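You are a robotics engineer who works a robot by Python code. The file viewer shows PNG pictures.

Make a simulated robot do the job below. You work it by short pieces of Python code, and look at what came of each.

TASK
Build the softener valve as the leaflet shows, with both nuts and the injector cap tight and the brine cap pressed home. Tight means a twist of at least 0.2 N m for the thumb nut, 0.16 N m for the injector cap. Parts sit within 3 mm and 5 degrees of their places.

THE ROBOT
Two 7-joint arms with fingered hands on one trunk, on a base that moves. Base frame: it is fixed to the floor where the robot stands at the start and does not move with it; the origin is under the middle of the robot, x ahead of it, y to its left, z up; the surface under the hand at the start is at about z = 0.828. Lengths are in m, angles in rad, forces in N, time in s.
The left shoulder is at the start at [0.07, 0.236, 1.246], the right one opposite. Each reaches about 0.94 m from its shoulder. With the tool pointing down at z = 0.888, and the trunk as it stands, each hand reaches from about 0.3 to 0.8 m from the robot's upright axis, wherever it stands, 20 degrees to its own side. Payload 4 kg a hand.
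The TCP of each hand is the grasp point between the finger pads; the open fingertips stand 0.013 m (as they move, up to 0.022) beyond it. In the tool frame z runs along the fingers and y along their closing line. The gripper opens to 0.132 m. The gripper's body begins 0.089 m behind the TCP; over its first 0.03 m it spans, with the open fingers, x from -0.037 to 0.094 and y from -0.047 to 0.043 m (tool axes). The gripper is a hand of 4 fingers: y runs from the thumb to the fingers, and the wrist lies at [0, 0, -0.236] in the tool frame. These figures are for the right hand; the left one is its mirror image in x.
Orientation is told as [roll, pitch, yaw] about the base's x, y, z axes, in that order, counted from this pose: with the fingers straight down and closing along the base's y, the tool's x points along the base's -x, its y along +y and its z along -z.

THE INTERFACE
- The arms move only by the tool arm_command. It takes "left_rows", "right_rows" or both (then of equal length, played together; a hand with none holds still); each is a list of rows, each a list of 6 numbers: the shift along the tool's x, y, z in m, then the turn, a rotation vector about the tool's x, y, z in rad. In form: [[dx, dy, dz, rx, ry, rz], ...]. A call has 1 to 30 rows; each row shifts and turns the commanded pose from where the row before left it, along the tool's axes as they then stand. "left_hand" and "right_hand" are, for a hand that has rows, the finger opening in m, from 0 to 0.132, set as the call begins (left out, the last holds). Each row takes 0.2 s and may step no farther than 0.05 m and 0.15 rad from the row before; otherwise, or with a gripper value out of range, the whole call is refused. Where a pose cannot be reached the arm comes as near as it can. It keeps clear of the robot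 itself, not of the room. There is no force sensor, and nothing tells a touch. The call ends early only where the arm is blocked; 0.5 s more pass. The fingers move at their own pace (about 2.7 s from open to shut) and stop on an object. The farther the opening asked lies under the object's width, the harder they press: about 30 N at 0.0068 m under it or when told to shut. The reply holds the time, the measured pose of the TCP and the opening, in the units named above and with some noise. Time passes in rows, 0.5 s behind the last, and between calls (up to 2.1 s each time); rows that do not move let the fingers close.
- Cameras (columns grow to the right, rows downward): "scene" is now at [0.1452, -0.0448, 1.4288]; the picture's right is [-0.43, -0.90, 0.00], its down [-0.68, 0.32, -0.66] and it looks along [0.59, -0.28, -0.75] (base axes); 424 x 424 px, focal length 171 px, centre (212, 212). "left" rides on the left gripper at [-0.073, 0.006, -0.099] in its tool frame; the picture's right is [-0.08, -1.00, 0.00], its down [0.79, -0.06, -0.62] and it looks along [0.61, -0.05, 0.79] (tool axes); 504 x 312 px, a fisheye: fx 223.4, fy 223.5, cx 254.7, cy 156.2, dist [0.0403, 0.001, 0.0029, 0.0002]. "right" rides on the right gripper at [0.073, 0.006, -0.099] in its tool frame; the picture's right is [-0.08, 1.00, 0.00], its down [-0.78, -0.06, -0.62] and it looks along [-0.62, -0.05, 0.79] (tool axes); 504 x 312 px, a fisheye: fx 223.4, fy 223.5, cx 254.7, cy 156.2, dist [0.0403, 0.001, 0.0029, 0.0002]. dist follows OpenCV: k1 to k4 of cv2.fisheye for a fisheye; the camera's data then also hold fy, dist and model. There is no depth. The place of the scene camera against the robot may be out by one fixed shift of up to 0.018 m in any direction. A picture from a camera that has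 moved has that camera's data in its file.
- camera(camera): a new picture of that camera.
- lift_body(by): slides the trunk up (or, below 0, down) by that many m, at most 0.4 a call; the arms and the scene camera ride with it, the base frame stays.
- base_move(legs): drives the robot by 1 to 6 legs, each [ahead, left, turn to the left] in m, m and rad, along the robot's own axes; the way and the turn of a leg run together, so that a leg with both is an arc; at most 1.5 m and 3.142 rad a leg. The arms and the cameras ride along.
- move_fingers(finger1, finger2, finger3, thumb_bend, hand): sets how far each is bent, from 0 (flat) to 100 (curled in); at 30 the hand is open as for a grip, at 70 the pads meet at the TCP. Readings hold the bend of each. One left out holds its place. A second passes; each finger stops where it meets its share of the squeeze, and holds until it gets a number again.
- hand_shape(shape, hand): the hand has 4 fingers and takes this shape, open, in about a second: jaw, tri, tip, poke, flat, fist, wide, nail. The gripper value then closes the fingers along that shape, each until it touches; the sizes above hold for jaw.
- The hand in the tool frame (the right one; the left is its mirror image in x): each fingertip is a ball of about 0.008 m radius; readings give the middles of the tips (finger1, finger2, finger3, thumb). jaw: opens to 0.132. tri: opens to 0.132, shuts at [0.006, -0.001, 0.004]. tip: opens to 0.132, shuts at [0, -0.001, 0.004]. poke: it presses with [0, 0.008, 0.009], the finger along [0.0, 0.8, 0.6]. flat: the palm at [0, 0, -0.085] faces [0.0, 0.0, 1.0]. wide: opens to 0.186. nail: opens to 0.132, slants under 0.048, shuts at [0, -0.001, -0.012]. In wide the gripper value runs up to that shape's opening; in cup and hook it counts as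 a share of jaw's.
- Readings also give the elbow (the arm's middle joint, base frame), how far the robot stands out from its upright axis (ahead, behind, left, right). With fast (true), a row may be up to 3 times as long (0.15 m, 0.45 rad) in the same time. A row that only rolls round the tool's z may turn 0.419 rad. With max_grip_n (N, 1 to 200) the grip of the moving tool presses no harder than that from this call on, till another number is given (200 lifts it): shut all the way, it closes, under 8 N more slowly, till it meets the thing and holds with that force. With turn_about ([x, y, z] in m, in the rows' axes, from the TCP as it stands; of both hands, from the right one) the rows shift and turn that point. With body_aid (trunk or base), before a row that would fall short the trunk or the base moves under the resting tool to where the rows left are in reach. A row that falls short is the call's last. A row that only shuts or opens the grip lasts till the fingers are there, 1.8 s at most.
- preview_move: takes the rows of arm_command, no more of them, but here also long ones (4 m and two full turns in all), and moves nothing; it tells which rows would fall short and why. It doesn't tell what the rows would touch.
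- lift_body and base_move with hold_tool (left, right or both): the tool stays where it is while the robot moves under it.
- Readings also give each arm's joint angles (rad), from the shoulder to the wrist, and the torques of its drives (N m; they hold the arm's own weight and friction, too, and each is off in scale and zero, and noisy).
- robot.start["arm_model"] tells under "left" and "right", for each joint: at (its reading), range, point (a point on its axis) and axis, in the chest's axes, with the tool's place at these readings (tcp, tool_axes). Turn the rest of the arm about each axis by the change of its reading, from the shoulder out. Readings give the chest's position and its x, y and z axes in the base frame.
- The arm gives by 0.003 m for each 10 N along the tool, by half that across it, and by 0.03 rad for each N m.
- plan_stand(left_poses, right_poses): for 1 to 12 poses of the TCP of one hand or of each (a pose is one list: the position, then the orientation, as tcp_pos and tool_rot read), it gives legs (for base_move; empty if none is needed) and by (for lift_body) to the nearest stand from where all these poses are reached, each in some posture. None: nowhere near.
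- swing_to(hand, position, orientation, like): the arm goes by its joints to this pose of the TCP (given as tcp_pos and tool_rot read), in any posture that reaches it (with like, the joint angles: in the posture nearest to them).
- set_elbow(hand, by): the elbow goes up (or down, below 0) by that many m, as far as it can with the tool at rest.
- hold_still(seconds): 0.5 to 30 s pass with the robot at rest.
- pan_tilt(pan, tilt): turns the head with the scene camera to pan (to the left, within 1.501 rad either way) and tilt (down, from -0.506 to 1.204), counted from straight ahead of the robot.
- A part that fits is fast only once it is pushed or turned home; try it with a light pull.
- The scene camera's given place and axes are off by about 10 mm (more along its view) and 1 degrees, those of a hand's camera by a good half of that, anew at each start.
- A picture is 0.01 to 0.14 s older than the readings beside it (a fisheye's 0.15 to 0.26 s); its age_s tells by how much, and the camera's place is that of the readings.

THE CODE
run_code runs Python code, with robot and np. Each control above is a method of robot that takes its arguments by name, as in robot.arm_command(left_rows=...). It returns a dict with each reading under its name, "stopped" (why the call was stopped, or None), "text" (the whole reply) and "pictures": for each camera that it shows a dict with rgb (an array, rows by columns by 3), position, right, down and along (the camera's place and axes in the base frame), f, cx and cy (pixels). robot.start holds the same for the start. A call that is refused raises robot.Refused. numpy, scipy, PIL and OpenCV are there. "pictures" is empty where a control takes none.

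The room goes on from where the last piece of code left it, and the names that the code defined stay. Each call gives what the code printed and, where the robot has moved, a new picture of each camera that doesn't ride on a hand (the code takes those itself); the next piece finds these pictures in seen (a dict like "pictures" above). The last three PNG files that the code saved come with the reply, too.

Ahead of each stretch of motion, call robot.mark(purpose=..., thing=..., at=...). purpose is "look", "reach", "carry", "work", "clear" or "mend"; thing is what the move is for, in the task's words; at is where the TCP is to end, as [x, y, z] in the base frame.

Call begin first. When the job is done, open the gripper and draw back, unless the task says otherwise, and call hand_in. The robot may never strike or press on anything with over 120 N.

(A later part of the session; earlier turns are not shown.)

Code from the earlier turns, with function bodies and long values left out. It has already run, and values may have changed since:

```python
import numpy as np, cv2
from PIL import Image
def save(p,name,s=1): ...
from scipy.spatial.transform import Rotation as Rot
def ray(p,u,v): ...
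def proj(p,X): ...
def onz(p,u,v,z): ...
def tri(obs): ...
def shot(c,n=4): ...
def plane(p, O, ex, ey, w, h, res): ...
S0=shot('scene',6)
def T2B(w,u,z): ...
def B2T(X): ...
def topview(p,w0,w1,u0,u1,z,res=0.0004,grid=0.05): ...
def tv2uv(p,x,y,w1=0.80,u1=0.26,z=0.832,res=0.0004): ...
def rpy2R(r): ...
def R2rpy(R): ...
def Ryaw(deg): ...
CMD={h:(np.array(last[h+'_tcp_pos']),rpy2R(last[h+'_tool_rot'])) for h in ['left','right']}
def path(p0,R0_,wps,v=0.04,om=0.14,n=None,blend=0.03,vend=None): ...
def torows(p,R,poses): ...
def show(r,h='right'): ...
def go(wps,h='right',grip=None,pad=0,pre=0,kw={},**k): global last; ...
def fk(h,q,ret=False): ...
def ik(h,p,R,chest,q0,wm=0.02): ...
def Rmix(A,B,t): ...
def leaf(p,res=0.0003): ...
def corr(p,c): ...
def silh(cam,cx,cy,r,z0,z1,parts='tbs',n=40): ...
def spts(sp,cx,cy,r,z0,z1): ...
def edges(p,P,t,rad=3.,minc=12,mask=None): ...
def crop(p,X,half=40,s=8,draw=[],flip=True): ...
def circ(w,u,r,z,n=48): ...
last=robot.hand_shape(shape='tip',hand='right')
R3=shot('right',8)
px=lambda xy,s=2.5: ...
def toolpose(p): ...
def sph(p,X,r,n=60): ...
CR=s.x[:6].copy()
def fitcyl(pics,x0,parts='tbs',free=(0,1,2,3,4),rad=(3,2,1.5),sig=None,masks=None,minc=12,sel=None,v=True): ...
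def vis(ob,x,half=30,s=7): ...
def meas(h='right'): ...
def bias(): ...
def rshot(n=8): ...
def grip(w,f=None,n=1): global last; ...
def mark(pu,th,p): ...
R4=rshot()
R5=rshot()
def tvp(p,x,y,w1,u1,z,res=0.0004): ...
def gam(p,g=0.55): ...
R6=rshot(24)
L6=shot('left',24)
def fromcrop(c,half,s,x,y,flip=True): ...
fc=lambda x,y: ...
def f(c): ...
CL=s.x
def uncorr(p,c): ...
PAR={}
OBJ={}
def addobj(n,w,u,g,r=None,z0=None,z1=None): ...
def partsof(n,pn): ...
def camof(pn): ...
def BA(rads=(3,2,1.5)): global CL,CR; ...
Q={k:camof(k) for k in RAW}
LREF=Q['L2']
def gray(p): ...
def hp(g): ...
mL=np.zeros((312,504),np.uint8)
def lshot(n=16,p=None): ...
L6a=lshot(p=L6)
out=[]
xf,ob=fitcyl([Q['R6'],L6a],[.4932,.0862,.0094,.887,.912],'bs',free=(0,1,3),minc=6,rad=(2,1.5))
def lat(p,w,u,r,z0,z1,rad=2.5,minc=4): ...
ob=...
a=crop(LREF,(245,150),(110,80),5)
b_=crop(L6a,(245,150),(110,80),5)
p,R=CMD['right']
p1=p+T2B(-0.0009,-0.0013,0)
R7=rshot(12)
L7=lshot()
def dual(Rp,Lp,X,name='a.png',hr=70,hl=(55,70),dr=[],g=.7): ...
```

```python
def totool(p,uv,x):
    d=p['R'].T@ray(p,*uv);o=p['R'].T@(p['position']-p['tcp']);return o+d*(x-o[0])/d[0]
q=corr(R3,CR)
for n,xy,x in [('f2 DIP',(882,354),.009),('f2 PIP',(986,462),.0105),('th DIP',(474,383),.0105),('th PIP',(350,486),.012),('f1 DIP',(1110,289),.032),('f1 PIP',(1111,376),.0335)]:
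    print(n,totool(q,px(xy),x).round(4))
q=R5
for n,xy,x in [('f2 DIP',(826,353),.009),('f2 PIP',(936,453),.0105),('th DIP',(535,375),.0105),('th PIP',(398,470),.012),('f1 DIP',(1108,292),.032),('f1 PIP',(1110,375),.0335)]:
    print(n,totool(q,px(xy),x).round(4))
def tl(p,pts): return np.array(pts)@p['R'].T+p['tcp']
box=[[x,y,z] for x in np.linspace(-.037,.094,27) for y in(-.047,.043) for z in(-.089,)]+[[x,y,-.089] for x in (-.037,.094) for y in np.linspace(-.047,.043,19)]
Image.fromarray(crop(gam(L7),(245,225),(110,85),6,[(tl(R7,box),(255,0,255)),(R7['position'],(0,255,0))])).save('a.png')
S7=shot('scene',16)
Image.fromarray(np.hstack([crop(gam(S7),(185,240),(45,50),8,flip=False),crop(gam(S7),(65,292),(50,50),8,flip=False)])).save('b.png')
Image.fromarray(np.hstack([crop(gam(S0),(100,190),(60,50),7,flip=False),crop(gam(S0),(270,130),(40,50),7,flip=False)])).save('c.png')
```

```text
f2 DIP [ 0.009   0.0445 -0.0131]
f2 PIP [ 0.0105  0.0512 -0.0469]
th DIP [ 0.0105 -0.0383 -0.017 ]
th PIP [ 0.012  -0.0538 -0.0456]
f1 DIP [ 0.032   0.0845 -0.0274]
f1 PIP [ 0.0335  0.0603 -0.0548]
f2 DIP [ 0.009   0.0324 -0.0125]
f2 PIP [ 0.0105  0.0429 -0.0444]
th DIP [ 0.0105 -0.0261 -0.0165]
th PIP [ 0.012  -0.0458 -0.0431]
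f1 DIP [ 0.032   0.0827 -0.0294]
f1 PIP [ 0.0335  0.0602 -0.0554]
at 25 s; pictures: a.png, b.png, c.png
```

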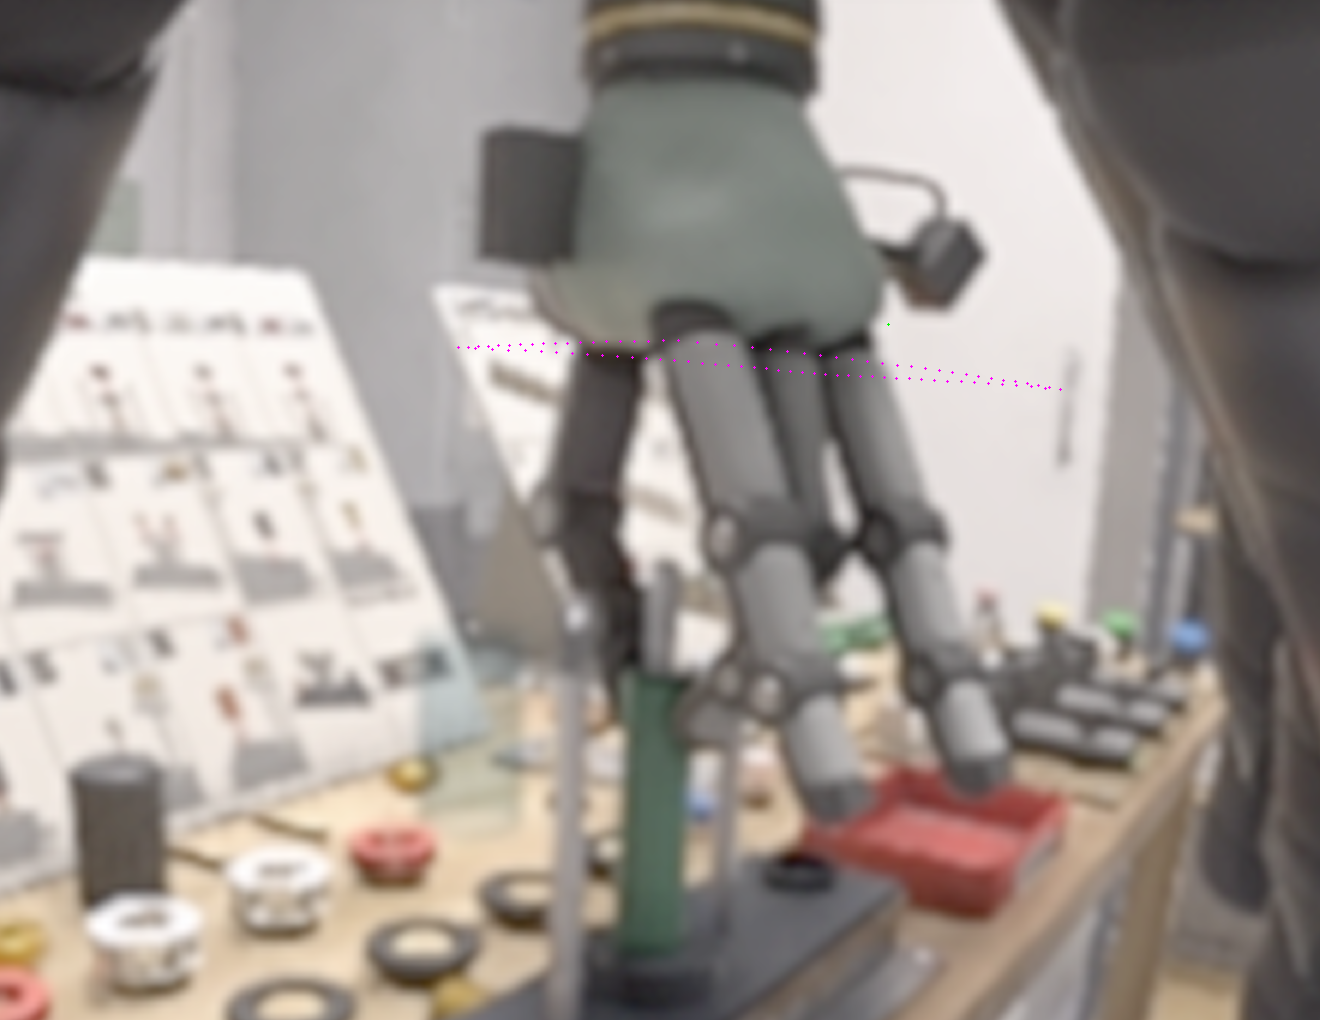

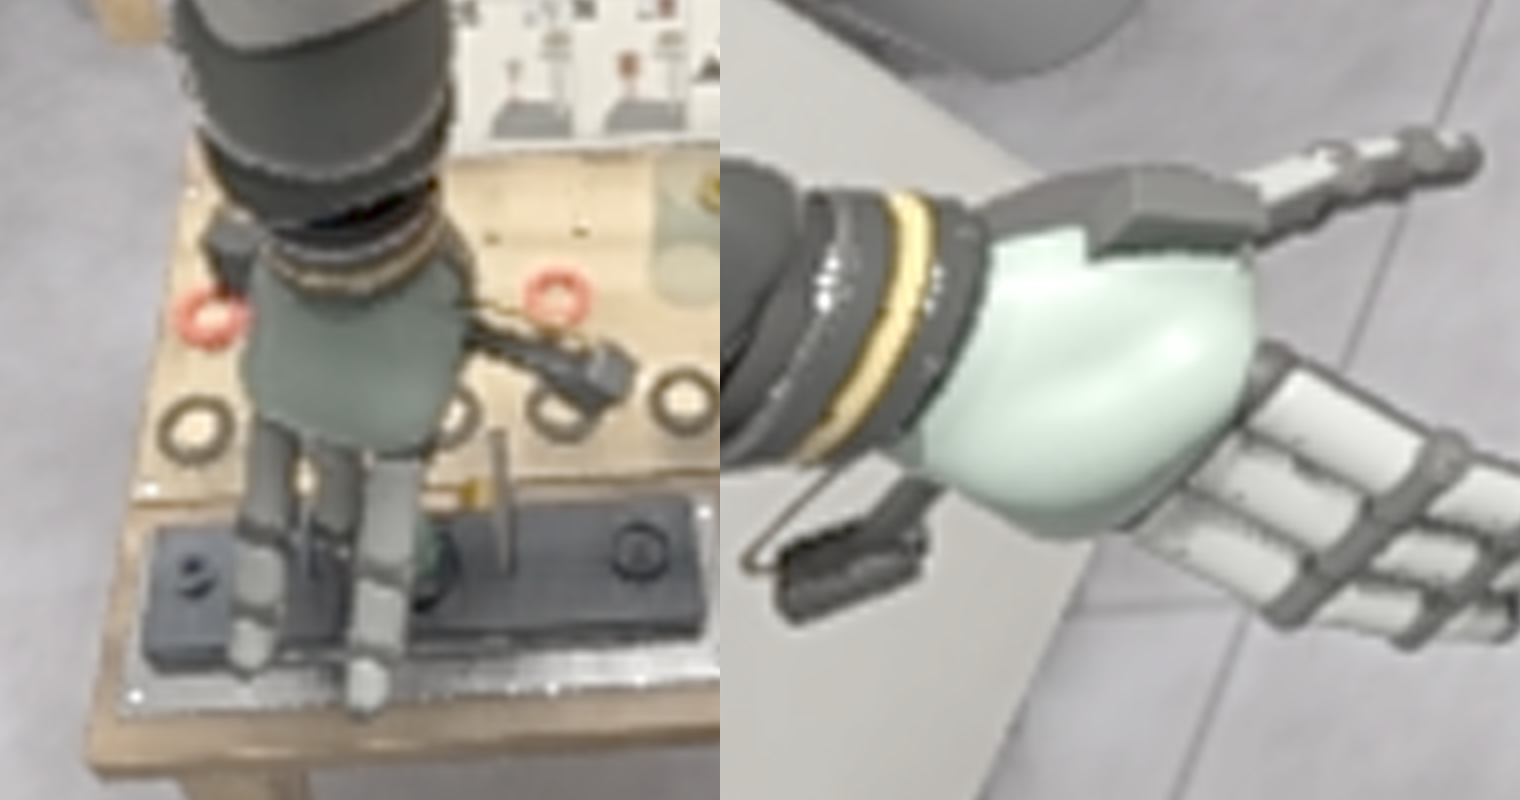

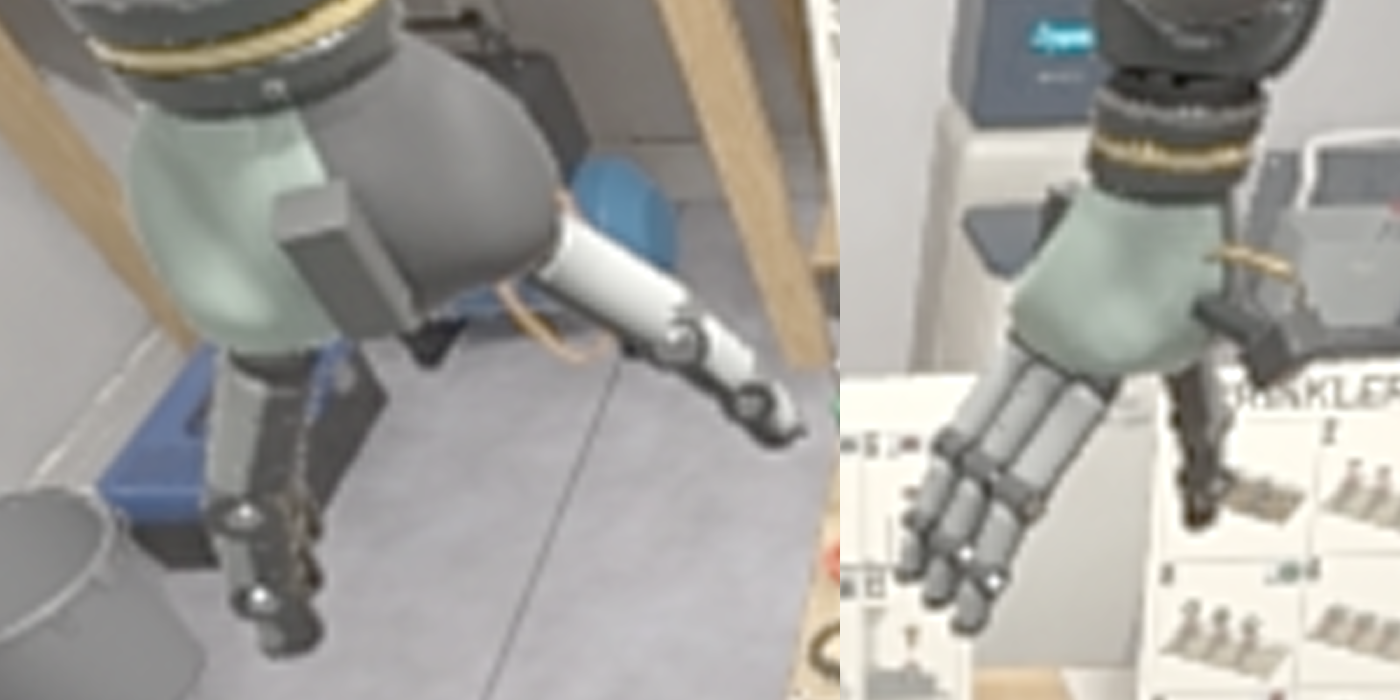

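```python
def handpts(g):
    ch=[[(0,g/2+.008,.005,.008),(0,.0324+(g-.016)*.417,-.013,.0095),(0,.043+(g-.016)*.286,-.046,.012),(0,.03,-.09,.011)],
        [(0,-g/2-.0098,.004,.0095),(0,-.026-(g-.016)*.42,-.017,.011),(0,-.046-(g-.016)*.276,-.044,.013),(0,-.033,-.09,.012)]]
    for x in(.023,-.023): ch.append([(x,.099,-.007,.008),(x,.083,-.028,.0095),(x,.06,-.055,.012),(x,.03,-.09,.011)])
    P=[]
    for c in ch:
        for a,b in zip(c[:-1],c[1:]): P+=list(np.linspace(a,b,9))
    P+=[(x,y,-.089,.004) for x in np.linspace(-.033,.033,9) for y in np.linspace(-.043,.039,11)]
    P+=[(x,y,-.099,.004) for x in np.linspace(.066,.096,5) for y in np.linspace(-.012,.022,5)]
    P+=[(x,y,-.10,.004) for x in np.linspace(.037,.066,5) for y in np.linspace(-.004,.014,3)]
    P+=[(x,y,-.112,.004) for x in np.linspace(-.06,-.037,4) for y in np.linspace(-.012,.012,3)]
    return np.array(P)
AX=np.array([.4932,.0856])
CYL={n:(PAR[n+'.w'],PAR[n+'.u'],PAR[OBJ[n][2]],PAR[OBJ[n][4]]) for n in OBJ}
CYL.update(sleeve=(.662,-.061,.0235,.918),blue=(.578,-.107,.008,.853),yellow=(.642,-.108,.011,.863),valve=(.577,-.167,.009,.862),orange=(.576,-.227,.013,.868),screen=(.612,-.223,.012,.862),brown=(.7135,-.2316,.02,.843),
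 rodL=(.4944,.1267,.004,.962),rodR=(.4922,.0446,.004,.962),piston=(*AX,.0095,.942),stem=(*AX,.004,.968),boss=(*AX,.0205,.87),brine=(.4943,.1807,.0085,.871),inj=(.491,-.014,.0135,.865))
BOX=dict(body=(.462,.525,-.042,.208,.86),pipe1=(.52,.541,.104,.129,.858),pipe2=(.52,.541,.044,.069,.858),plate=(.601,.715,-.199,-.145,.841),tray=(.44,.535,-.24,-.098,.86),rails=(.693,.735,-.006,.05,.836))
def clear(T,yaw,g,skip=(),R=None):
    H=handpts(g);R=Ryaw(yaw) if R is None else R;P=B2T(H[:,:3]@R.T+T2B(*T));best=(9,'')
    def sd(dh,dz): return np.hypot(np.maximum(dh,0),np.maximum(dz,0))+np.minimum(np.maximum(dh,dz),0)
    for n,(w,u,r,z) in CYL.items():
        if n in skip: continue
        d=(sd(np.hypot(P[:,0]-w,P[:,1]-u)-r,P[:,2]-z)-H[:,3]).min();best=min(best,(d,n))
    for n,(w0,w1,u0,u1,z) in BOX.items():
        if n in skip: continue
        dh=sd(np.maximum(w0-P[:,0],P[:,0]-w1),np.maximum(u0-P[:,1],P[:,1]-u1))
        d=(sd(dh,P[:,2]-z)-H[:,3]).min();best=min(best,(d,n))
    m=(P[:,1]<.21)
    if m.any():
        d=(((.752-P[:,0])*.784+(P[:,2]-.83)*.621)-H[:,3])[m].min();best=min(best,(d,'leaflet'))
    return best
def scan(T,g,skip,yaws=range(-100,241,10),thr=.003):
    print('   ',' '.join('%d:%.0f'%(y,c*1000) for y in yaws for c,n in [clear(T,y,g,skip)] if c>thr))
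for n in ['seal1','seal2','seal3','seal4','seal5','white1','white2','red1','red2']:
    z={'sea':.8455,'whi':.854,'red':.849}[n[:3]]
    print(n);scan((*CYL[n][:2],z),2*CYL[n][2]+.008,[n])
print('place');scan((*AX,.888),.048,['boss','piston','stem'])
```

```text
seal1
    -90:7 -80:12 -70:16 -60:10 -50:5 10:7 20:8 30:6
seal2
    
seal3
    
seal4
    130:4
seal5
    
white1
    -100:3 -70:5 -60:9 -50:7 0:6 10:10 20:5 50:6 110:3 120:7 130:6
white2
    -60:4 -50:6 0:5 10:10 20:10 30:7 50:5 110:6 120:10 130:7 190:9 200:16 210:16 220:7
red1
    -100:7 -90:9 -80:14 -70:17 -60:11 -50:6 0:3 10:8 20:7 30:6 40:7 50:8 60:6 70:6 80:7 90:5 100:5 110:6 120:5 130:4 190:7 220:6 230:8 240:6
red2
    -100:6 30:5 50:6 60:3 70:5 80:6 90:5 100:5 110:6 230:7 240:5
place
    -100:11 -90:11 -80:5 30:3 40:9 50:11 60:12 70:12 80:11 90:11 100:5 220:9 230:11 240:11
at 25 s; pictures: none, as the robot has not moved
```

```python
import itertools,functools
ZP={'sea':.8455,'whi':.854,'red':.849}
YW=list(range(-100,241,5))
def clear_all(T,yaw,g):
    out={}
    for n in list(CYL)+list(BOX):
        out[n]=clear(T,yaw,g,[k for k in list(CYL)+list(BOX) if k!=n])[0]
    return out
RINGS=['seal1','seal2','seal3','seal4','seal5','white1','white2','red1','red2']
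CA={n:{y:clear_all((*CYL[n][:2],ZP[n[:3]]),y,2*CYL[n][2]+.008) for y in YW} for n in RINGS}
@functools.lru_cache(None)
def bestyaw(n,gone):
    r=[]
    for y in YW:
        c,k=min((v,k) for k,v in CA[n][y].items() if k!=n and k not in gone);r.append((c,y,k))
    return r
res=[]
for ss in itertools.permutations(RINGS[:5]):
    for ws in itertools.permutations(RINGS[5:7]):
        for rs in itertools.permutations(RINGS[7:]):
            o=[ss[0],ws[0],ss[1],rs[0],ss[2],ws[1],ss[3],rs[1],ss[4]]
            b=[max(bestyaw(n,frozenset(o[:i])),key=lambda t:min(t[0],.008)-abs(t[1]-55)*1e-5) for i,n in enumerate(o)]
            res.append((min(t[0] for t in b),-sum(abs(t[1]-55) for t in b),o,b))
res.sort(key=lambda t:(-round(t[0],3),-t[1]))
for r in res[:6]: print(round(r[0],4),r[1],[(n,t[1],round(t[0]*1000,1),t[2]) for n,t in zip(r[2],r[3])])
```

```text
0.0078 -590 [('seal1', 20, np.float64(8.1), 'rodL'), ('white2', 45, np.float64(8.2), 'pipe1'), ('seal4', -80, np.float64(10.2), 'body'), ('red2', 80, np.float64(7.8), 'rails'), ('seal2', 195, np.float64(10.8), 'seal3'), ('white1', 10, np.float64(10.9), 'cap'), ('seal5', -50, np.float64(8.5), 'seal3'), ('red1', 55, np.float64(12.4), 'nutL'), ('seal3', 150, np.float64(12.5), 'body')]
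0.0078 -590 [('seal1', 20, np.float64(8.1), 'rodL'), ('white2', 45, np.float64(8.2), 'pipe1'), ('seal4', -80, np.float64(10.2), 'body'), ('red2', 80, np.float64(7.8), 'rails'), ('seal5', -50, np.float64(8.5), 'seal3'), ('white1', 10, np.float64(10.9), 'cap'), ('seal2', 195, np.float64(10.8), 'seal3'), ('red1', 55, np.float64(12.4), 'nutL'), ('seal3', 150, np.float64(12.5), 'body')]
0.0078 -620 [('seal1', 20, np.float64(8.1), 'rodL'), ('white2', 45, np.float64(8.2), 'pipe1'), ('seal4', -80, np.float64(10.2), 'body'), ('red2', 80, np.float64(7.8), 'rails'), ('seal2', 195, np.float64(10.8), 'seal3'), ('white1', 10, np.float64(10.9), 'cap'), ('seal3', 185, np.float64(9.6), 'seal5'), ('red1', 55, np.float64(12.4), 'nutL'), ('seal5', -45, np.float64(10.0), 'blue')]
0.0072 -580 [('seal1', 20, np.float64(8.1), 'rodL'), ('white2', 45, np.float64(8.2), 'pipe1'), ('seal4', -80, np.float64(10.2), 'body'), ('red2', 80, np.float64(7.8), 'rails'), ('seal3', 190, np.float64(7.2), 'seal2'), ('white1', 10, np.float64(10.9), 'cap'), ('seal5', -45, np.float64(10.0), 'blue'), ('red1', 55, np.float64(12.4), 'nutL'), ('seal2', -40, np.float64(14.7), 'rodL')]
0.0072 -585 [('seal1', 20, np.float64(8.1), 'rodL'), ('white2', 45, np.float64(8.2), 'pipe1'), ('seal4', -80, np.float64(10.2), 'body'), ('red2', 80, np.float64(7.8), 'rails'), ('seal5', -50, np.float64(8.5), 'seal3'), ('white1', 10, np.float64(10.9), 'cap'), ('seal3', 190, np.float64(7.2), 'seal2'), ('red1', 55, np.float64(12.4), 'nutL'), ('seal2', -40, np.float64(14.7), 'rodL')]
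0.0072 -590 [('seal1', 20, np.float64(8.1), 'rodL'), ('white2', 45, np.float64(8.2), 'pipe1'), ('seal4', -80, np.float64(10.2), 'body'), ('red2', 80, np.float64(7.8), 'rails'), ('seal3', 190, np.float64(7.2), 'seal2'), ('white1', 10, np.float64(10.9), 'cap'), ('seal2', 160, np.float64(14.1), 'pipe2'), ('red1', 55, np.float64(12.4), 'nutL'), ('seal5', -45, np.float64(10.0), 'blue')]
at 25 s; pictures: none, as the robot has not moved
```

```python
p,R=CMD['right']
mark('clear','piston',p)
go([(p+T2B(0.0004,0,-0.0015),R)],n=1)
grip(0.048,n=2)
def ringT(n): return np.array([*CYL[n][:2],ZP[n[:3]]])
T=ringT('seal1');mark('reach','seal',T2B(*T))
p,R=CMD['right']
go([(np.r_[p[:2],0.995],R),(T2B(T[0],T[1],0.985),Ryaw(20)),(T2B(T[0],T[1],T[2]+.02),Ryaw(20))],v=0.04,blend=0.03)
R8=rshot(12);L8=lshot()
x,ob=fitcyl([R8],[*T[:2],.0197,.8385,.8427],'tb',free=(0,1,2))
dual(R8,L8,T2B(*T),hl=(55,70))
Image.fromarray(crop(gam(L8),T2B(*AX,.915),(50,60),8)).save('b.png')
for z0,z1 in[(.875,.9),(.91,.935)]:print(lat(L8,*AX,.0094,z0,z1))
print(lat(L8,*AX,.0035,.947,.962))
```

```text
t 25.8 right T [0.4924 0.0845 0.936 ] rpy [ 0.1  0.  45. ] cmd-meas mm [ 0.6  0.2 -1.5] grip 0.015 stop None
t 27.6 right T [0.4921 0.0846 0.9349] rpy [ 0.1 -0.1 45. ] cmd-meas mm [ 0.9  0.1 -0.4] grip 0.0483 stop None
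[0.0001, 0.0319, 0.0055] [-0.0002, -0.0328, 0.0027]
t 30.1 right T [0.5831 0.1957 0.8665] rpy [-0.1  0.1 20.2] cmd-meas mm [ 0.5 -1.4 -1. ] grip 0.0483 stop None
left align 0.903 [ 1.38 -0.43]
[0.5834 0.1961 0.0195 0.8385 0.8427] med res 0.21 n 31
(np.float64(-0.00020312608329052566), np.float64(0.008836520054139253), array([0.88079264, 0.47350219]))
(np.float64(-1.9811668503877194e-05), np.float64(0.009067438139698642), array([0.88079264, 0.47350219]))
(np.float64(2.9315170568296466e-05), np.float64(0.0034622449438491), array([0.88079264, 0.47350219]))
at 30 s; pictures: scene, a.png, b.png
```

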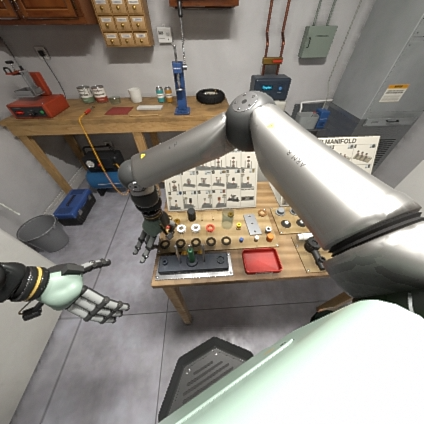

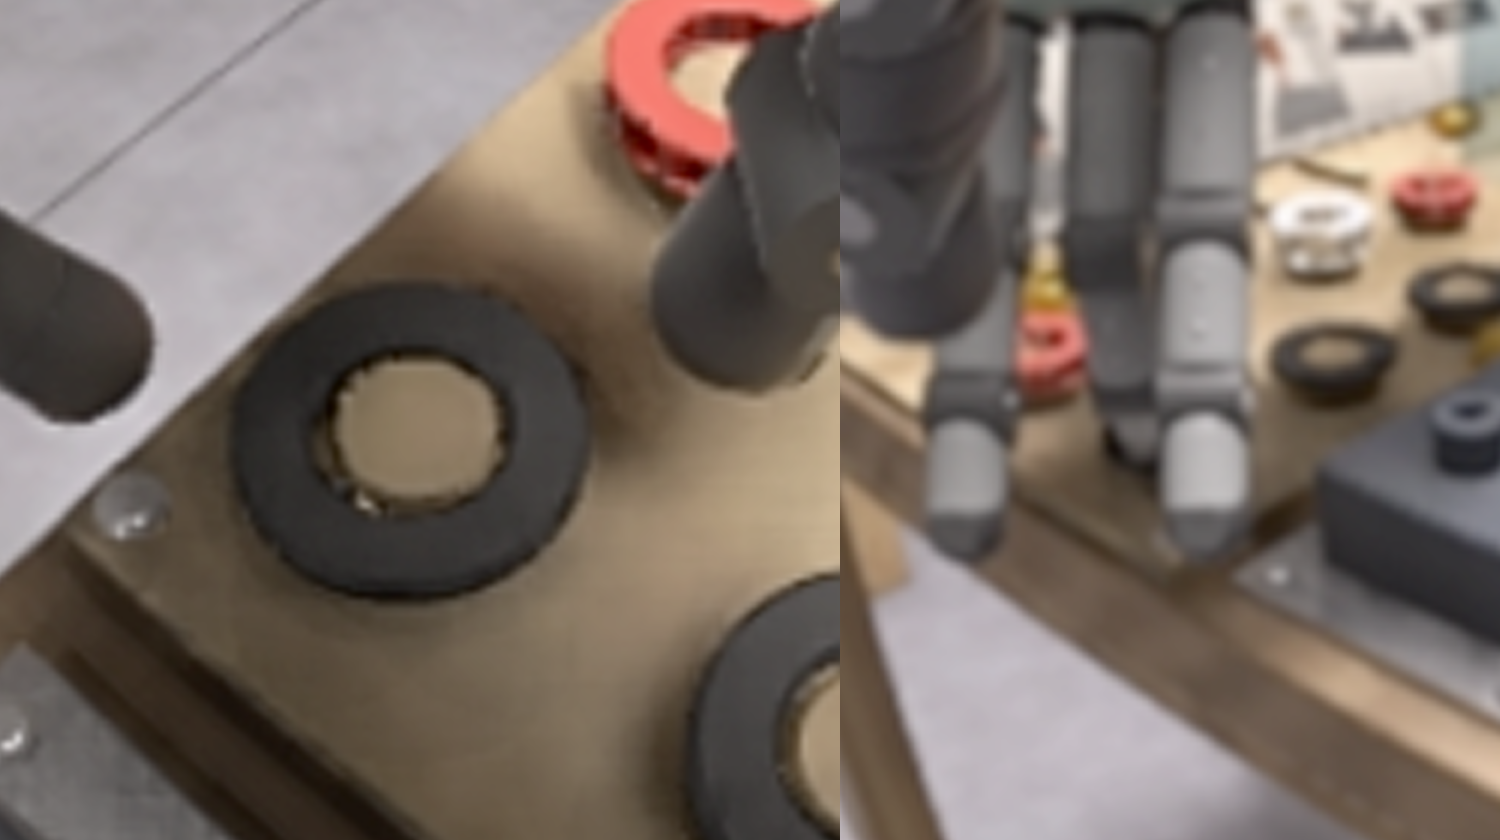

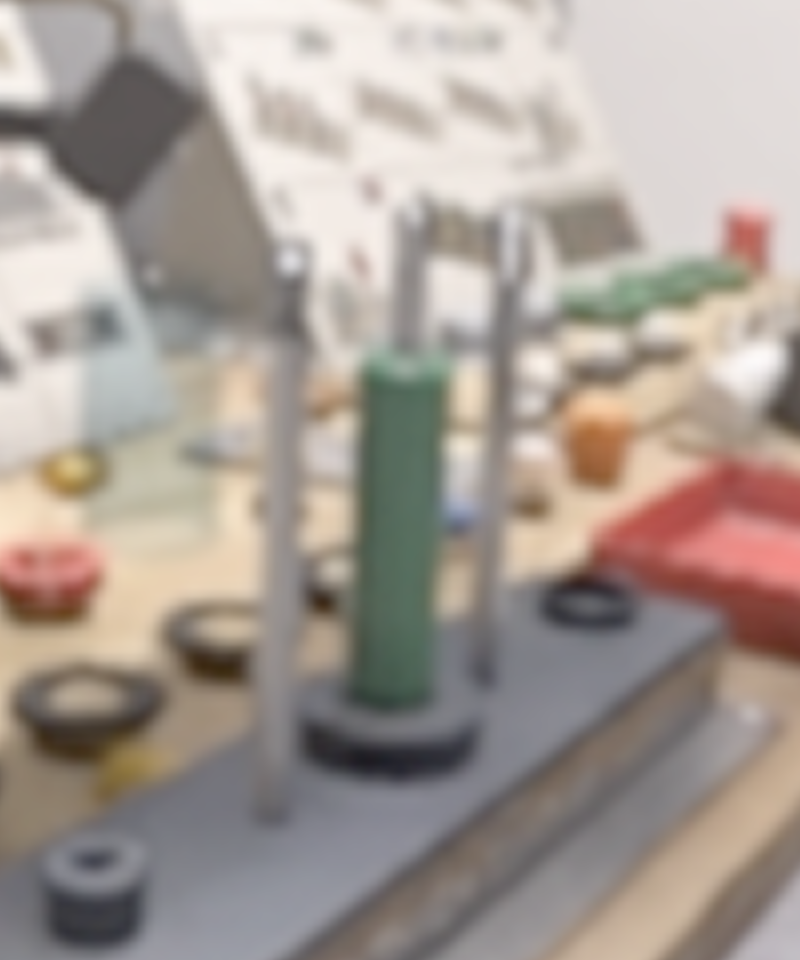

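```python
ZB=-0.0008
def down_grip(x,Rp,z,f=10,v=0.008):
    p,R=CMD['right'];d=T2B(x[0],x[1],0)-Rp['tcp']*[1,1,0];t=np.r_[(p+d)[:2],z+ZB]
    go([(np.r_[t[:2],(p[2]+t[2])/2],R),(t,R)],v=v,blend=0.004)
    grip(0.0,f,n=1)
down_grip(x,R8,.8455)
R9=rshot(12);L9=lshot()
T=B2T(R9['tcp'])
x,ob=fitcyl([R9],[*T[:2],.0197,.8385,.8427],'tb',free=(0,1,2))
dual(R9,L9,T2B(*T),hl=(55,70));print(last['left_tcp_pos'])
```

```text
t 31.2 right T [0.5837 0.194  0.8464] rpy [-0.1  0.  20.2] cmd-meas mm [ 0.2  0.6 -1.7] grip 0.0483 stop None
t 32.7 right T [0.5836 0.1941 0.8466] rpy [-0.1  0.  20.2] cmd-meas mm [ 0.4  0.6 -1.9] grip 0.0339 stop None
[0.0007, 0.024, 0.0055] [-0.0004, -0.0256, 0.004]
left align 0.825 [ 1.42 -0.47]
[0.5843 0.195  0.0192 0.8385 0.8427] med res 0.2 n 25
[0.4687, 0.1228, 0.9618]
at 33 s; pictures: scene, a.png
```

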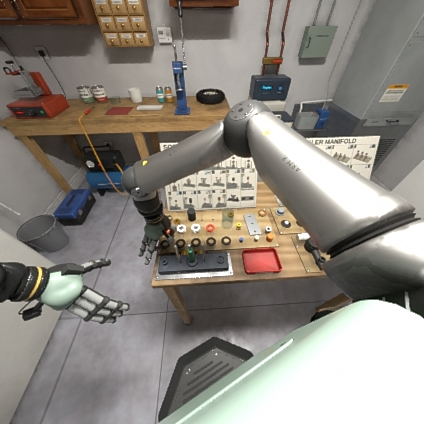

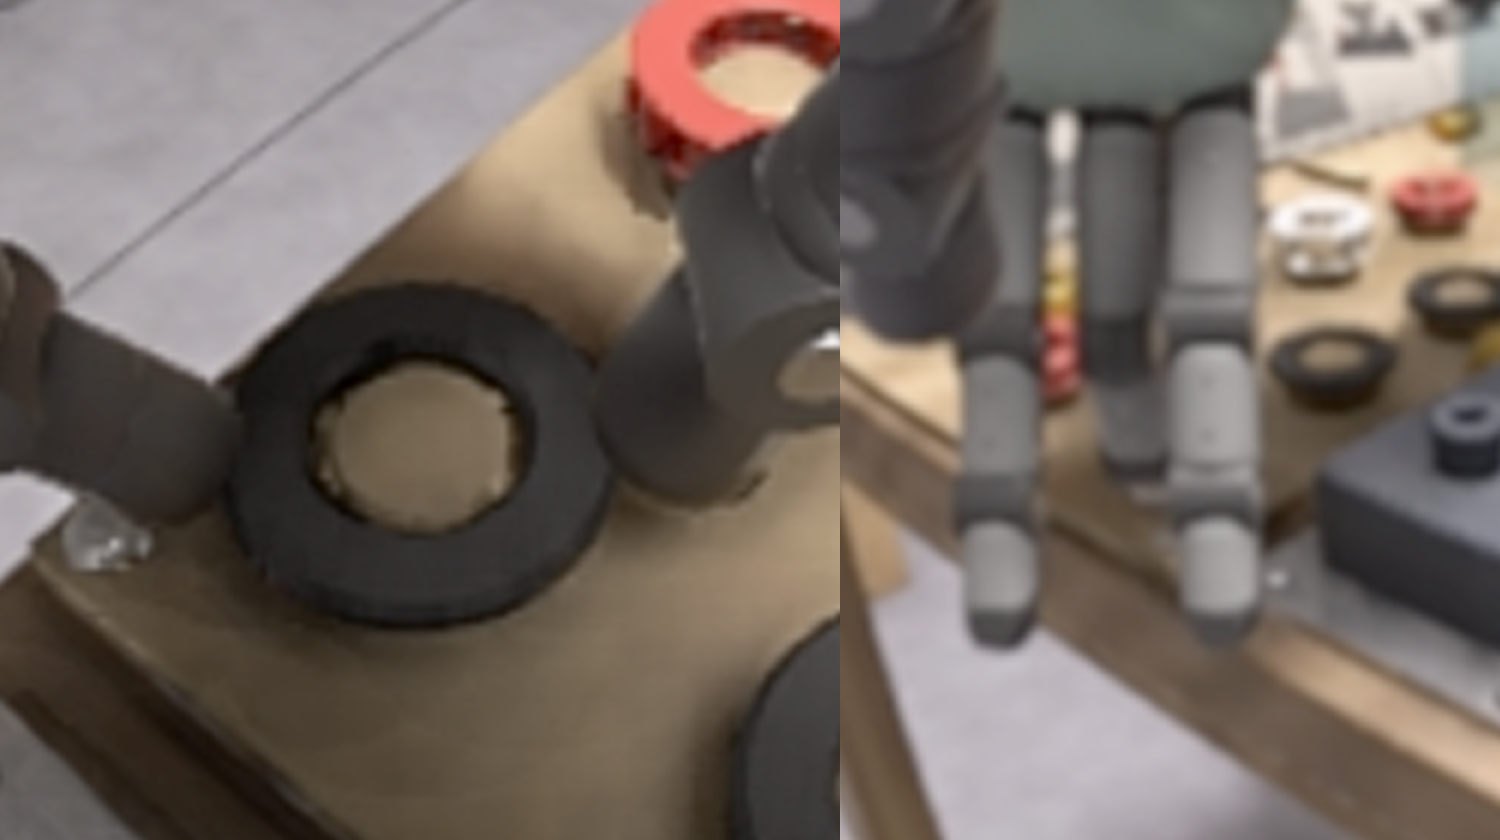

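```python
mark('carry','seal',T2B(*AX,.888))
p,R=CMD['right']
go([(p+[0,0,0.04],R)],v=0.012)
R10=rshot(12);L10=lshot()
T=B2T(R10['tcp'])
x,ob=fitcyl([R10],[*T[:2],.0192,T[2]-.0081,T[2]-.0039],'tb',free=(0,1,2))
dual(R10,L10,T2B(*T),hl=(55,70));print(last['left_tcp_pos'],last['right_fingertips'])
```

```text
t 34.2 right T [0.583  0.1938 0.8855] rpy [-0.1  0.1 20.2] cmd-meas mm [ 0.9  0.9 -0.8] grip 0.0338 stop None
left align 0.926 [ 1.53 -0.57]
[0.5848 0.1943 0.0196 0.8774 0.8816] med res 0.22 n 37
[0.4688, 0.1229, 0.9617] [[0.0225, 0.0808, 0.004], [0.0007, 0.024, 0.0055], [-0.0234, 0.0849, 0.0012], [-0.0004, -0.0256, 0.004]]
at 34 s; pictures: scene, a.png
```

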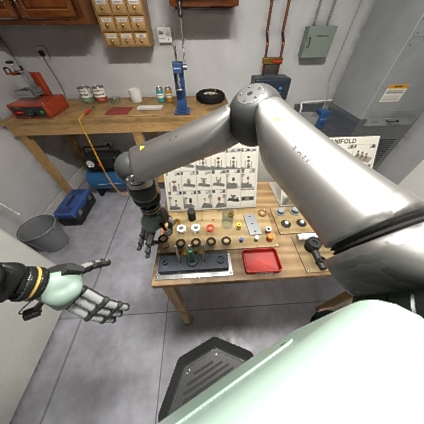

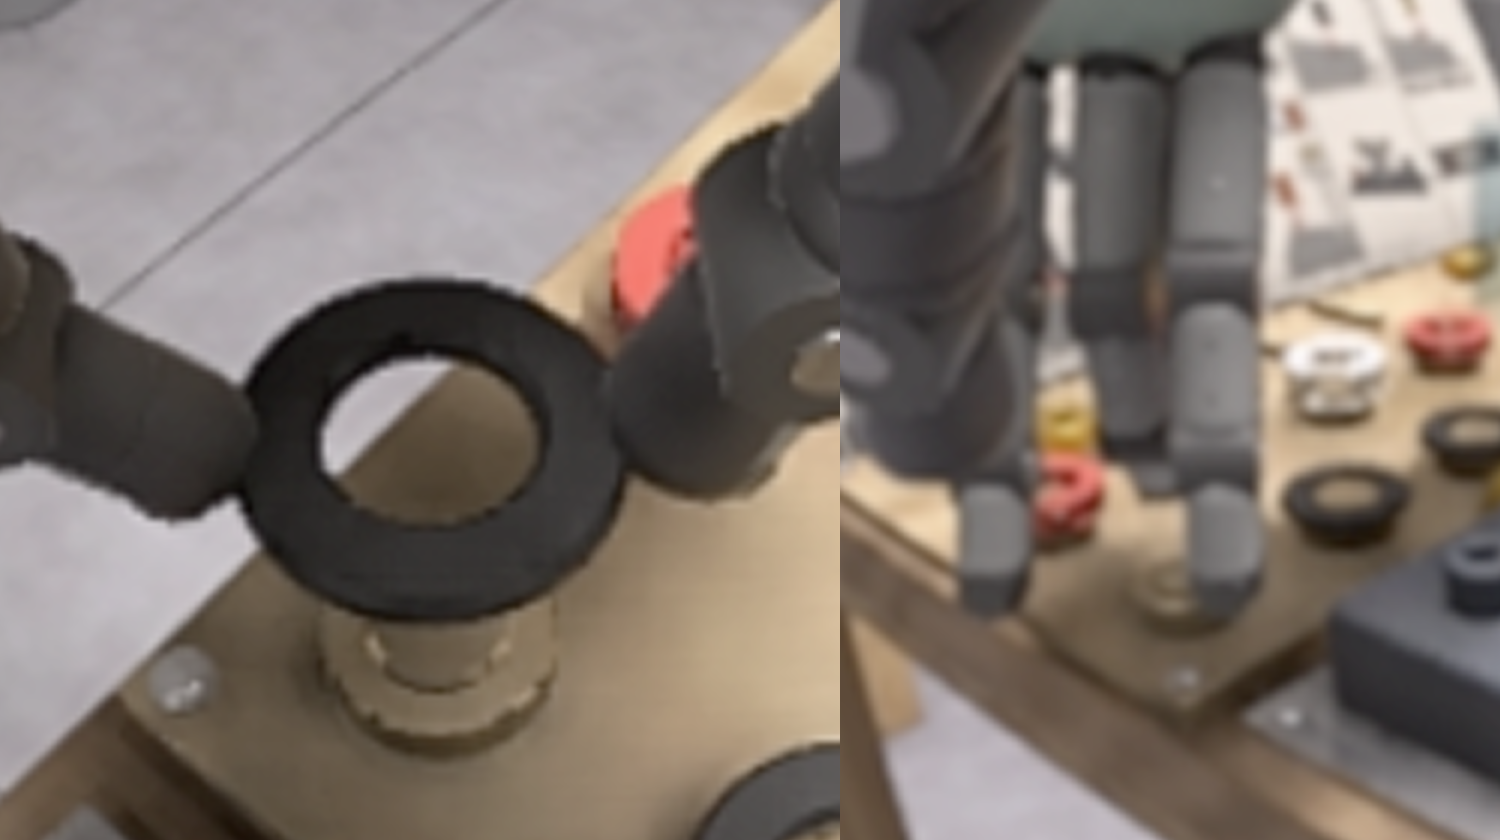

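```python
for n,p in dict(R4=R4,R5=R5,R6=R6,R7=R7,R8=R8,R9=R9,R10=R10).items(): print(n,p['tips'][[0,2]].tolist(),p['grip'])
print(last['right_bend'])
x,ob=fitcyl([R10],[*T[:2],.0105,T[2]-.0081,T[2]-.0039],'ij',free=(0,1,2,3))
Image.fromarray(vis(ob,x,45,9)).save('a.png')
```

```text
R4 [[0.0237, 0.1014, -0.0111], [-0.0233, 0.1012, -0.0107]] 0.0448
R5 [[0.023, 0.0969, -0.0073], [-0.0231, 0.0968, -0.0063]] 0.0151
R6 [[0.0226, 0.0824, 0.0013], [-0.0226, 0.0833, 0.0021]] 0.015
R7 [[0.0226, 0.0824, 0.0013], [-0.0226, 0.0833, 0.0021]] 0.015
R8 [[0.023, 0.1015, -0.0117], [-0.0233, 0.1004, -0.0111]] 0.0483
R9 [[0.0225, 0.0918, -0.0036], [-0.0223, 0.0894, -0.0007]] 0.0339
R10 [[0.0225, 0.0808, 0.004], [-0.0234, 0.0849, 0.0012]] 0.0338
[24.0, 60.0, 18.0, 60.0]
[0.5847 0.1942 0.0107 0.8787 0.8816] med res 0.17 n 44
at 34 s; pictures: a.png
```

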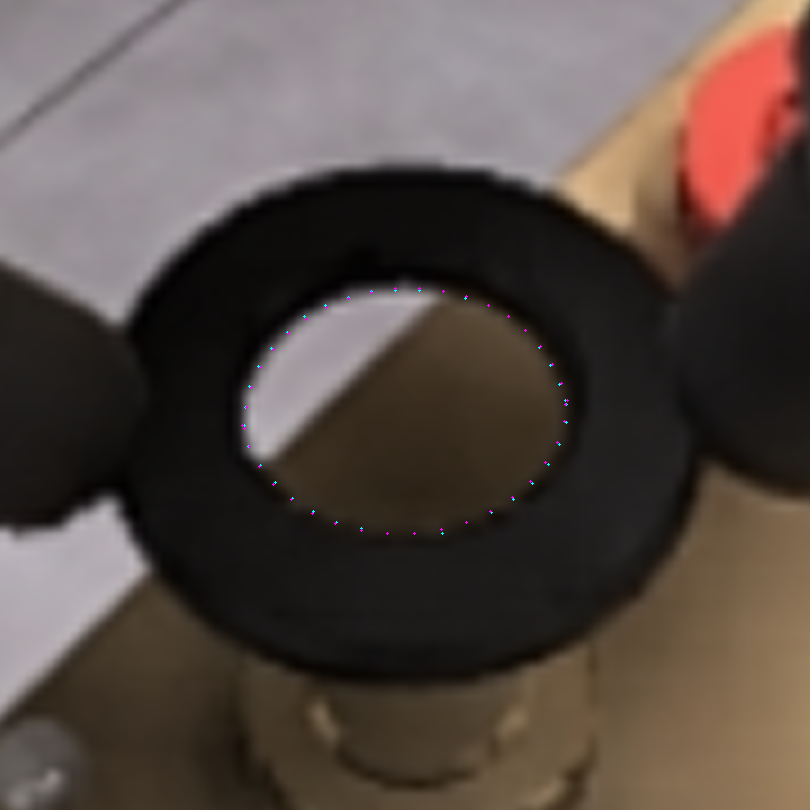

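```python
def carry_over(yaw,off=(0,0),zend=0.955,zt=0.997,ax=None,lift=0.0):
    p,R=CMD['right'];ax=AX if ax is None else ax
    Rt=Ryaw(yaw);t=T2B(*ax,0)-Rt@np.array([off[0],off[1],0])
    w=[]
    if lift:w.append((p+[0,0,lift],R))
    w+=[(np.r_[p[:2],zt],Rmix(R,Rt,.0 if not lift else 0.)),(np.r_[t[:2],zt],Rt),(np.r_[t[:2],zend+ZB],Rt)]
    return go(w,v=0.04,blend=0.022)
carry_over(45,(-0.001,-0.0005))
R11=rshot(12);L11=lshot()
def ringcheck(Rp,Lp,ro,th,dz,name='a.png'):
    T=B2T(Rp['tcp']);z1=T[2]+dz
    xo,ob=fitcyl([Rp],[*T[:2],ro,z1-th,z1],'tb',free=(0,1),minc=5)
    xi,ob2=fitcyl([Rp],[*xo[:2],.0107,z1-th,z1],'i',free=(0,1),minc=5,rad=(2,1.5))
    print('ring L',lat(Lp,*AX,ro,z1-th*.7,z1-th*.3)[:2],'barrel L',lat(Lp,*AX,.0094,.915,.935)[:2],'stem R',lat(Rp,*AX,.0035,.957,.966)[:2])
    dual(Rp,Lp,T2B(*AX,.945),name,dr=[(circ(*AX,.0094,.94),(255,0,255)),(circ(*AX,.0035,.967,16),(255,0,255)),(circ(*xo[:2],ro,z1),(0,255,255))])
    return xo
xo=ringcheck(R11,L11,.0195,.0042,-.0039)
```

```text
t 36.5 right T [0.4902 0.086  0.9559] rpy [ 0.1 -0.1 45. ] cmd-meas mm [ 2.1 -1.1 -1.7] grip 0.0338 stop None
left align 0.926 [ 0.95 -0.42]
[0.4897 0.086  0.0195 0.9478 0.952 ] med res 0.29 n 35
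[0.49   0.0859 0.0107 0.9478 0.952 ] med res 0.18 n 19
numpy/_core/fromnumeric.py:3860: RuntimeWarning: Mean of empty slice.
  return _methods._mean(a, axis=axis, dtype=dtype,
numpy/_core/_methods.py:144: RuntimeWarning: invalid value encountered in scalar divide
  ret = ret.dtype.type(ret / rcount)
ring L (np.float64(nan), np.float64(nan)) barrel L (np.float64(0.0001805593055257756), np.float64(0.009171969152788447)) stem R (np.float64(0.0008342684065059825), np.float64(0.0033842903151022137))
at 37 s; pictures: scene, a.png
```

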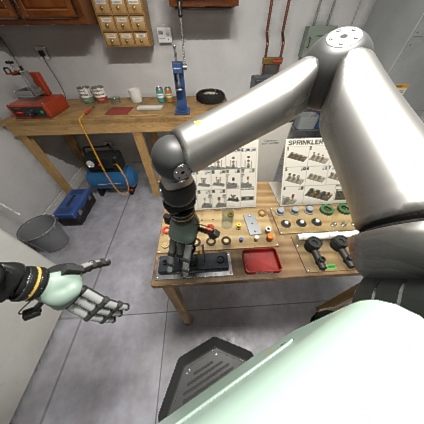

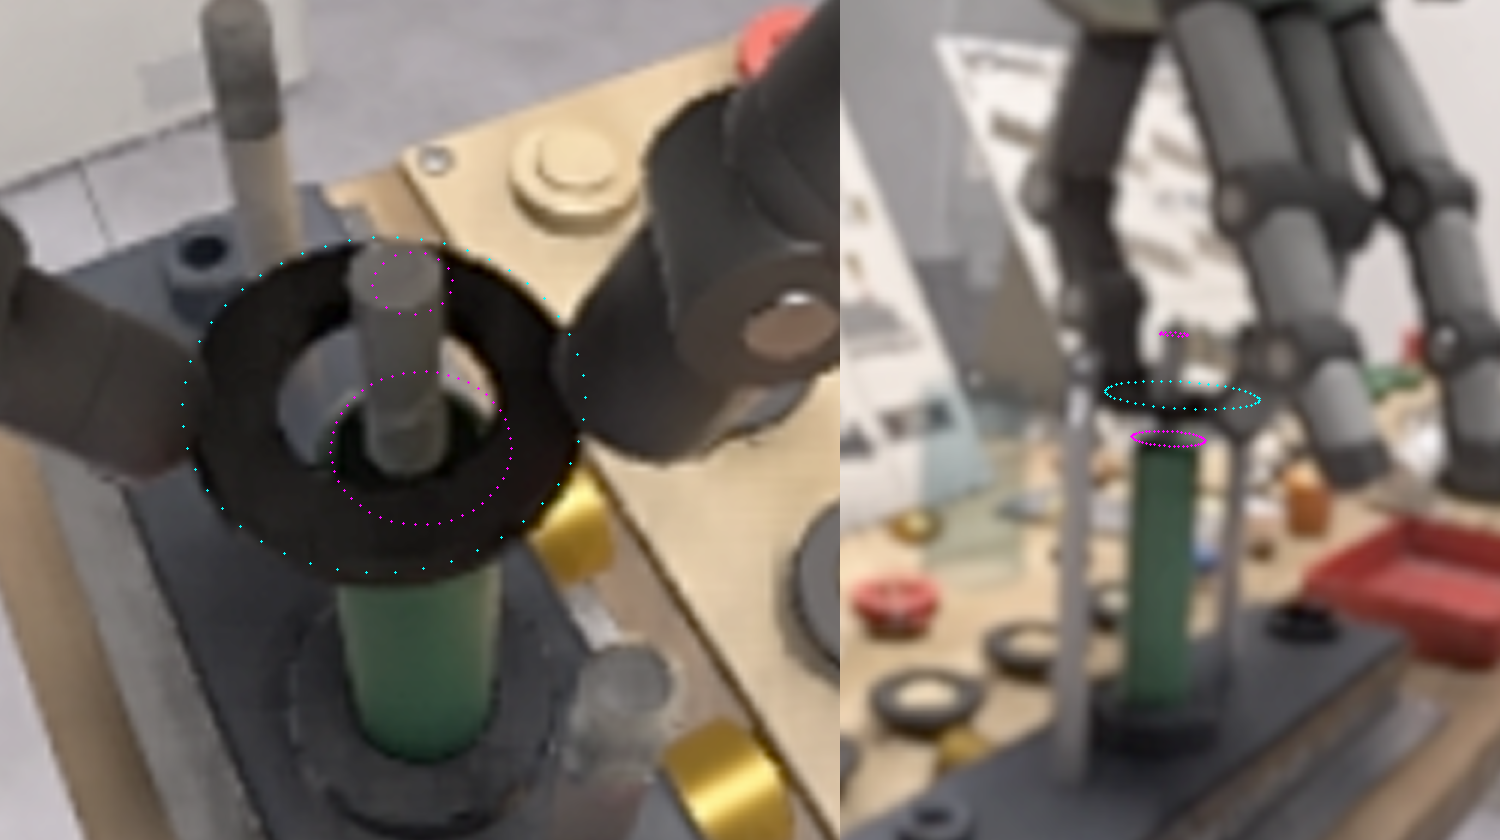

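```python
for n,p in dict(R4=R4,R5=R5,R6=R6,R7=R7,R8=R8,R9=R9,R10=R10,R11=R11).items():
    M=np.stack([p['right'],p['down'],p['along']],1)
    print(n,((p['R'].T@(p['position']-p['tcp']))*1000).round(2),(Rot.from_matrix(p['R'].T@M).as_rotvec()*1000).round(1))
```

```text
R4 [  72.93   -2.76 -103.72] [-506.6 -540.8 1575.7]
R5 [  73.     -1.63 -103.82] [-505.6 -541.4 1575.5]
R6 [  72.98   -1.1  -103.2 ] [-506.1 -544.  1576.3]
R7 [  73.54   -2.83 -103.24] [-509.8 -542.5 1577.4]
R8 [  72.97   -2.32 -103.27] [-510.2 -539.9 1575.7]
R9 [  71.71   -1.15 -102.35] [-511.1 -541.6 1576.4]
R10 [  72.58   -2.68 -104.58] [-511.9 -541.9 1575.6]
R11 [  73.09   -1.58 -102.99] [-511.5 -539.7 1577.6]
at 37 s; pictures: none, as the robot has not moved
```

```python
_ps=[R4,R5,R6,R7,R8,R9,R10,R11]
CT_p=np.mean([p['R'].T@(p['position']-p['tcp']) for p in _ps],0)
CT_R=Rot.from_matrix([p['R'].T@np.stack([p['right'],p['down'],p['along']],1) for p in _ps]).mean().as_matrix()
def fuse(p):
    M=np.stack([p['right'],p['down'],p['along']],1);R2_=M@CT_R.T;R=Rmix(p['R'],R2_,.5)
    t2=p['position']-R2_@CT_p;t=(p['tcp']+t2)/2
    q={k:v for k,v in p.items() if k!='_f'};q['tcp']=t;q['R']=R;q['position']=t+R@CT_p;q['right'],q['down'],q['along']=(R@CT_R).T;q['t_read']=p['tcp'];q['t_cam']=t2
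    return q
LOG=[]
def rshot(n=12):
    p=corr(shot('right',n),CR);p['tcp'],p['R']=meas();p['tips']=np.array(last['right_fingertips']);p['grip']=last['right_grip_width']
    p=fuse(p);p['cmd']=CMD['right'][0].copy();LOG.append((B2T(p['cmd']),B2T(p['t_read']),B2T(p['t_cam'])))
    print('fused',B2T(p['tcp']).round(4),'cmd-read',(B2T(p['cmd']-p['t_read'])*1e3).round(1),'cmd-cam',(B2T(p['cmd']-p['t_cam'])*1e3).round(1))
    return p
p,R=CMD['right'];p1=p+T2B(0.0024,0.0008,0);print(B2T(p1))
go([(np.r_[p1[:2],0.952],R),(np.r_[p1[:2],0.937],R),(np.r_[p1[:2],0.887+ZB],R)],v=0.012,blend=0.002)
R12=rshot();L12=lshot()
dual(R12,L12,T2B(*AX,.905),dr=[(circ(*AX,.0094,.94),(255,0,255)),(circ(*AX,.0035,.967,16),(255,0,255))])
```

```text
[0.49474649 0.08567784 0.9542    ]
t 38.4 right T [0.4944 0.0848 0.8876] rpy [-0.2  0.2 44.9] cmd-meas mm [ 0.4  0.9 -1.4] grip 0.0337 stop None
fused [0.4939 0.0854 0.8875] cmd-read [ 0.4  0.9 -1.4] cmd-cam [ 1.2 -0.4 -1.1]
left align 0.834 [ 1.27 -0.56]
at 38 s; pictures: scene, a.png
```

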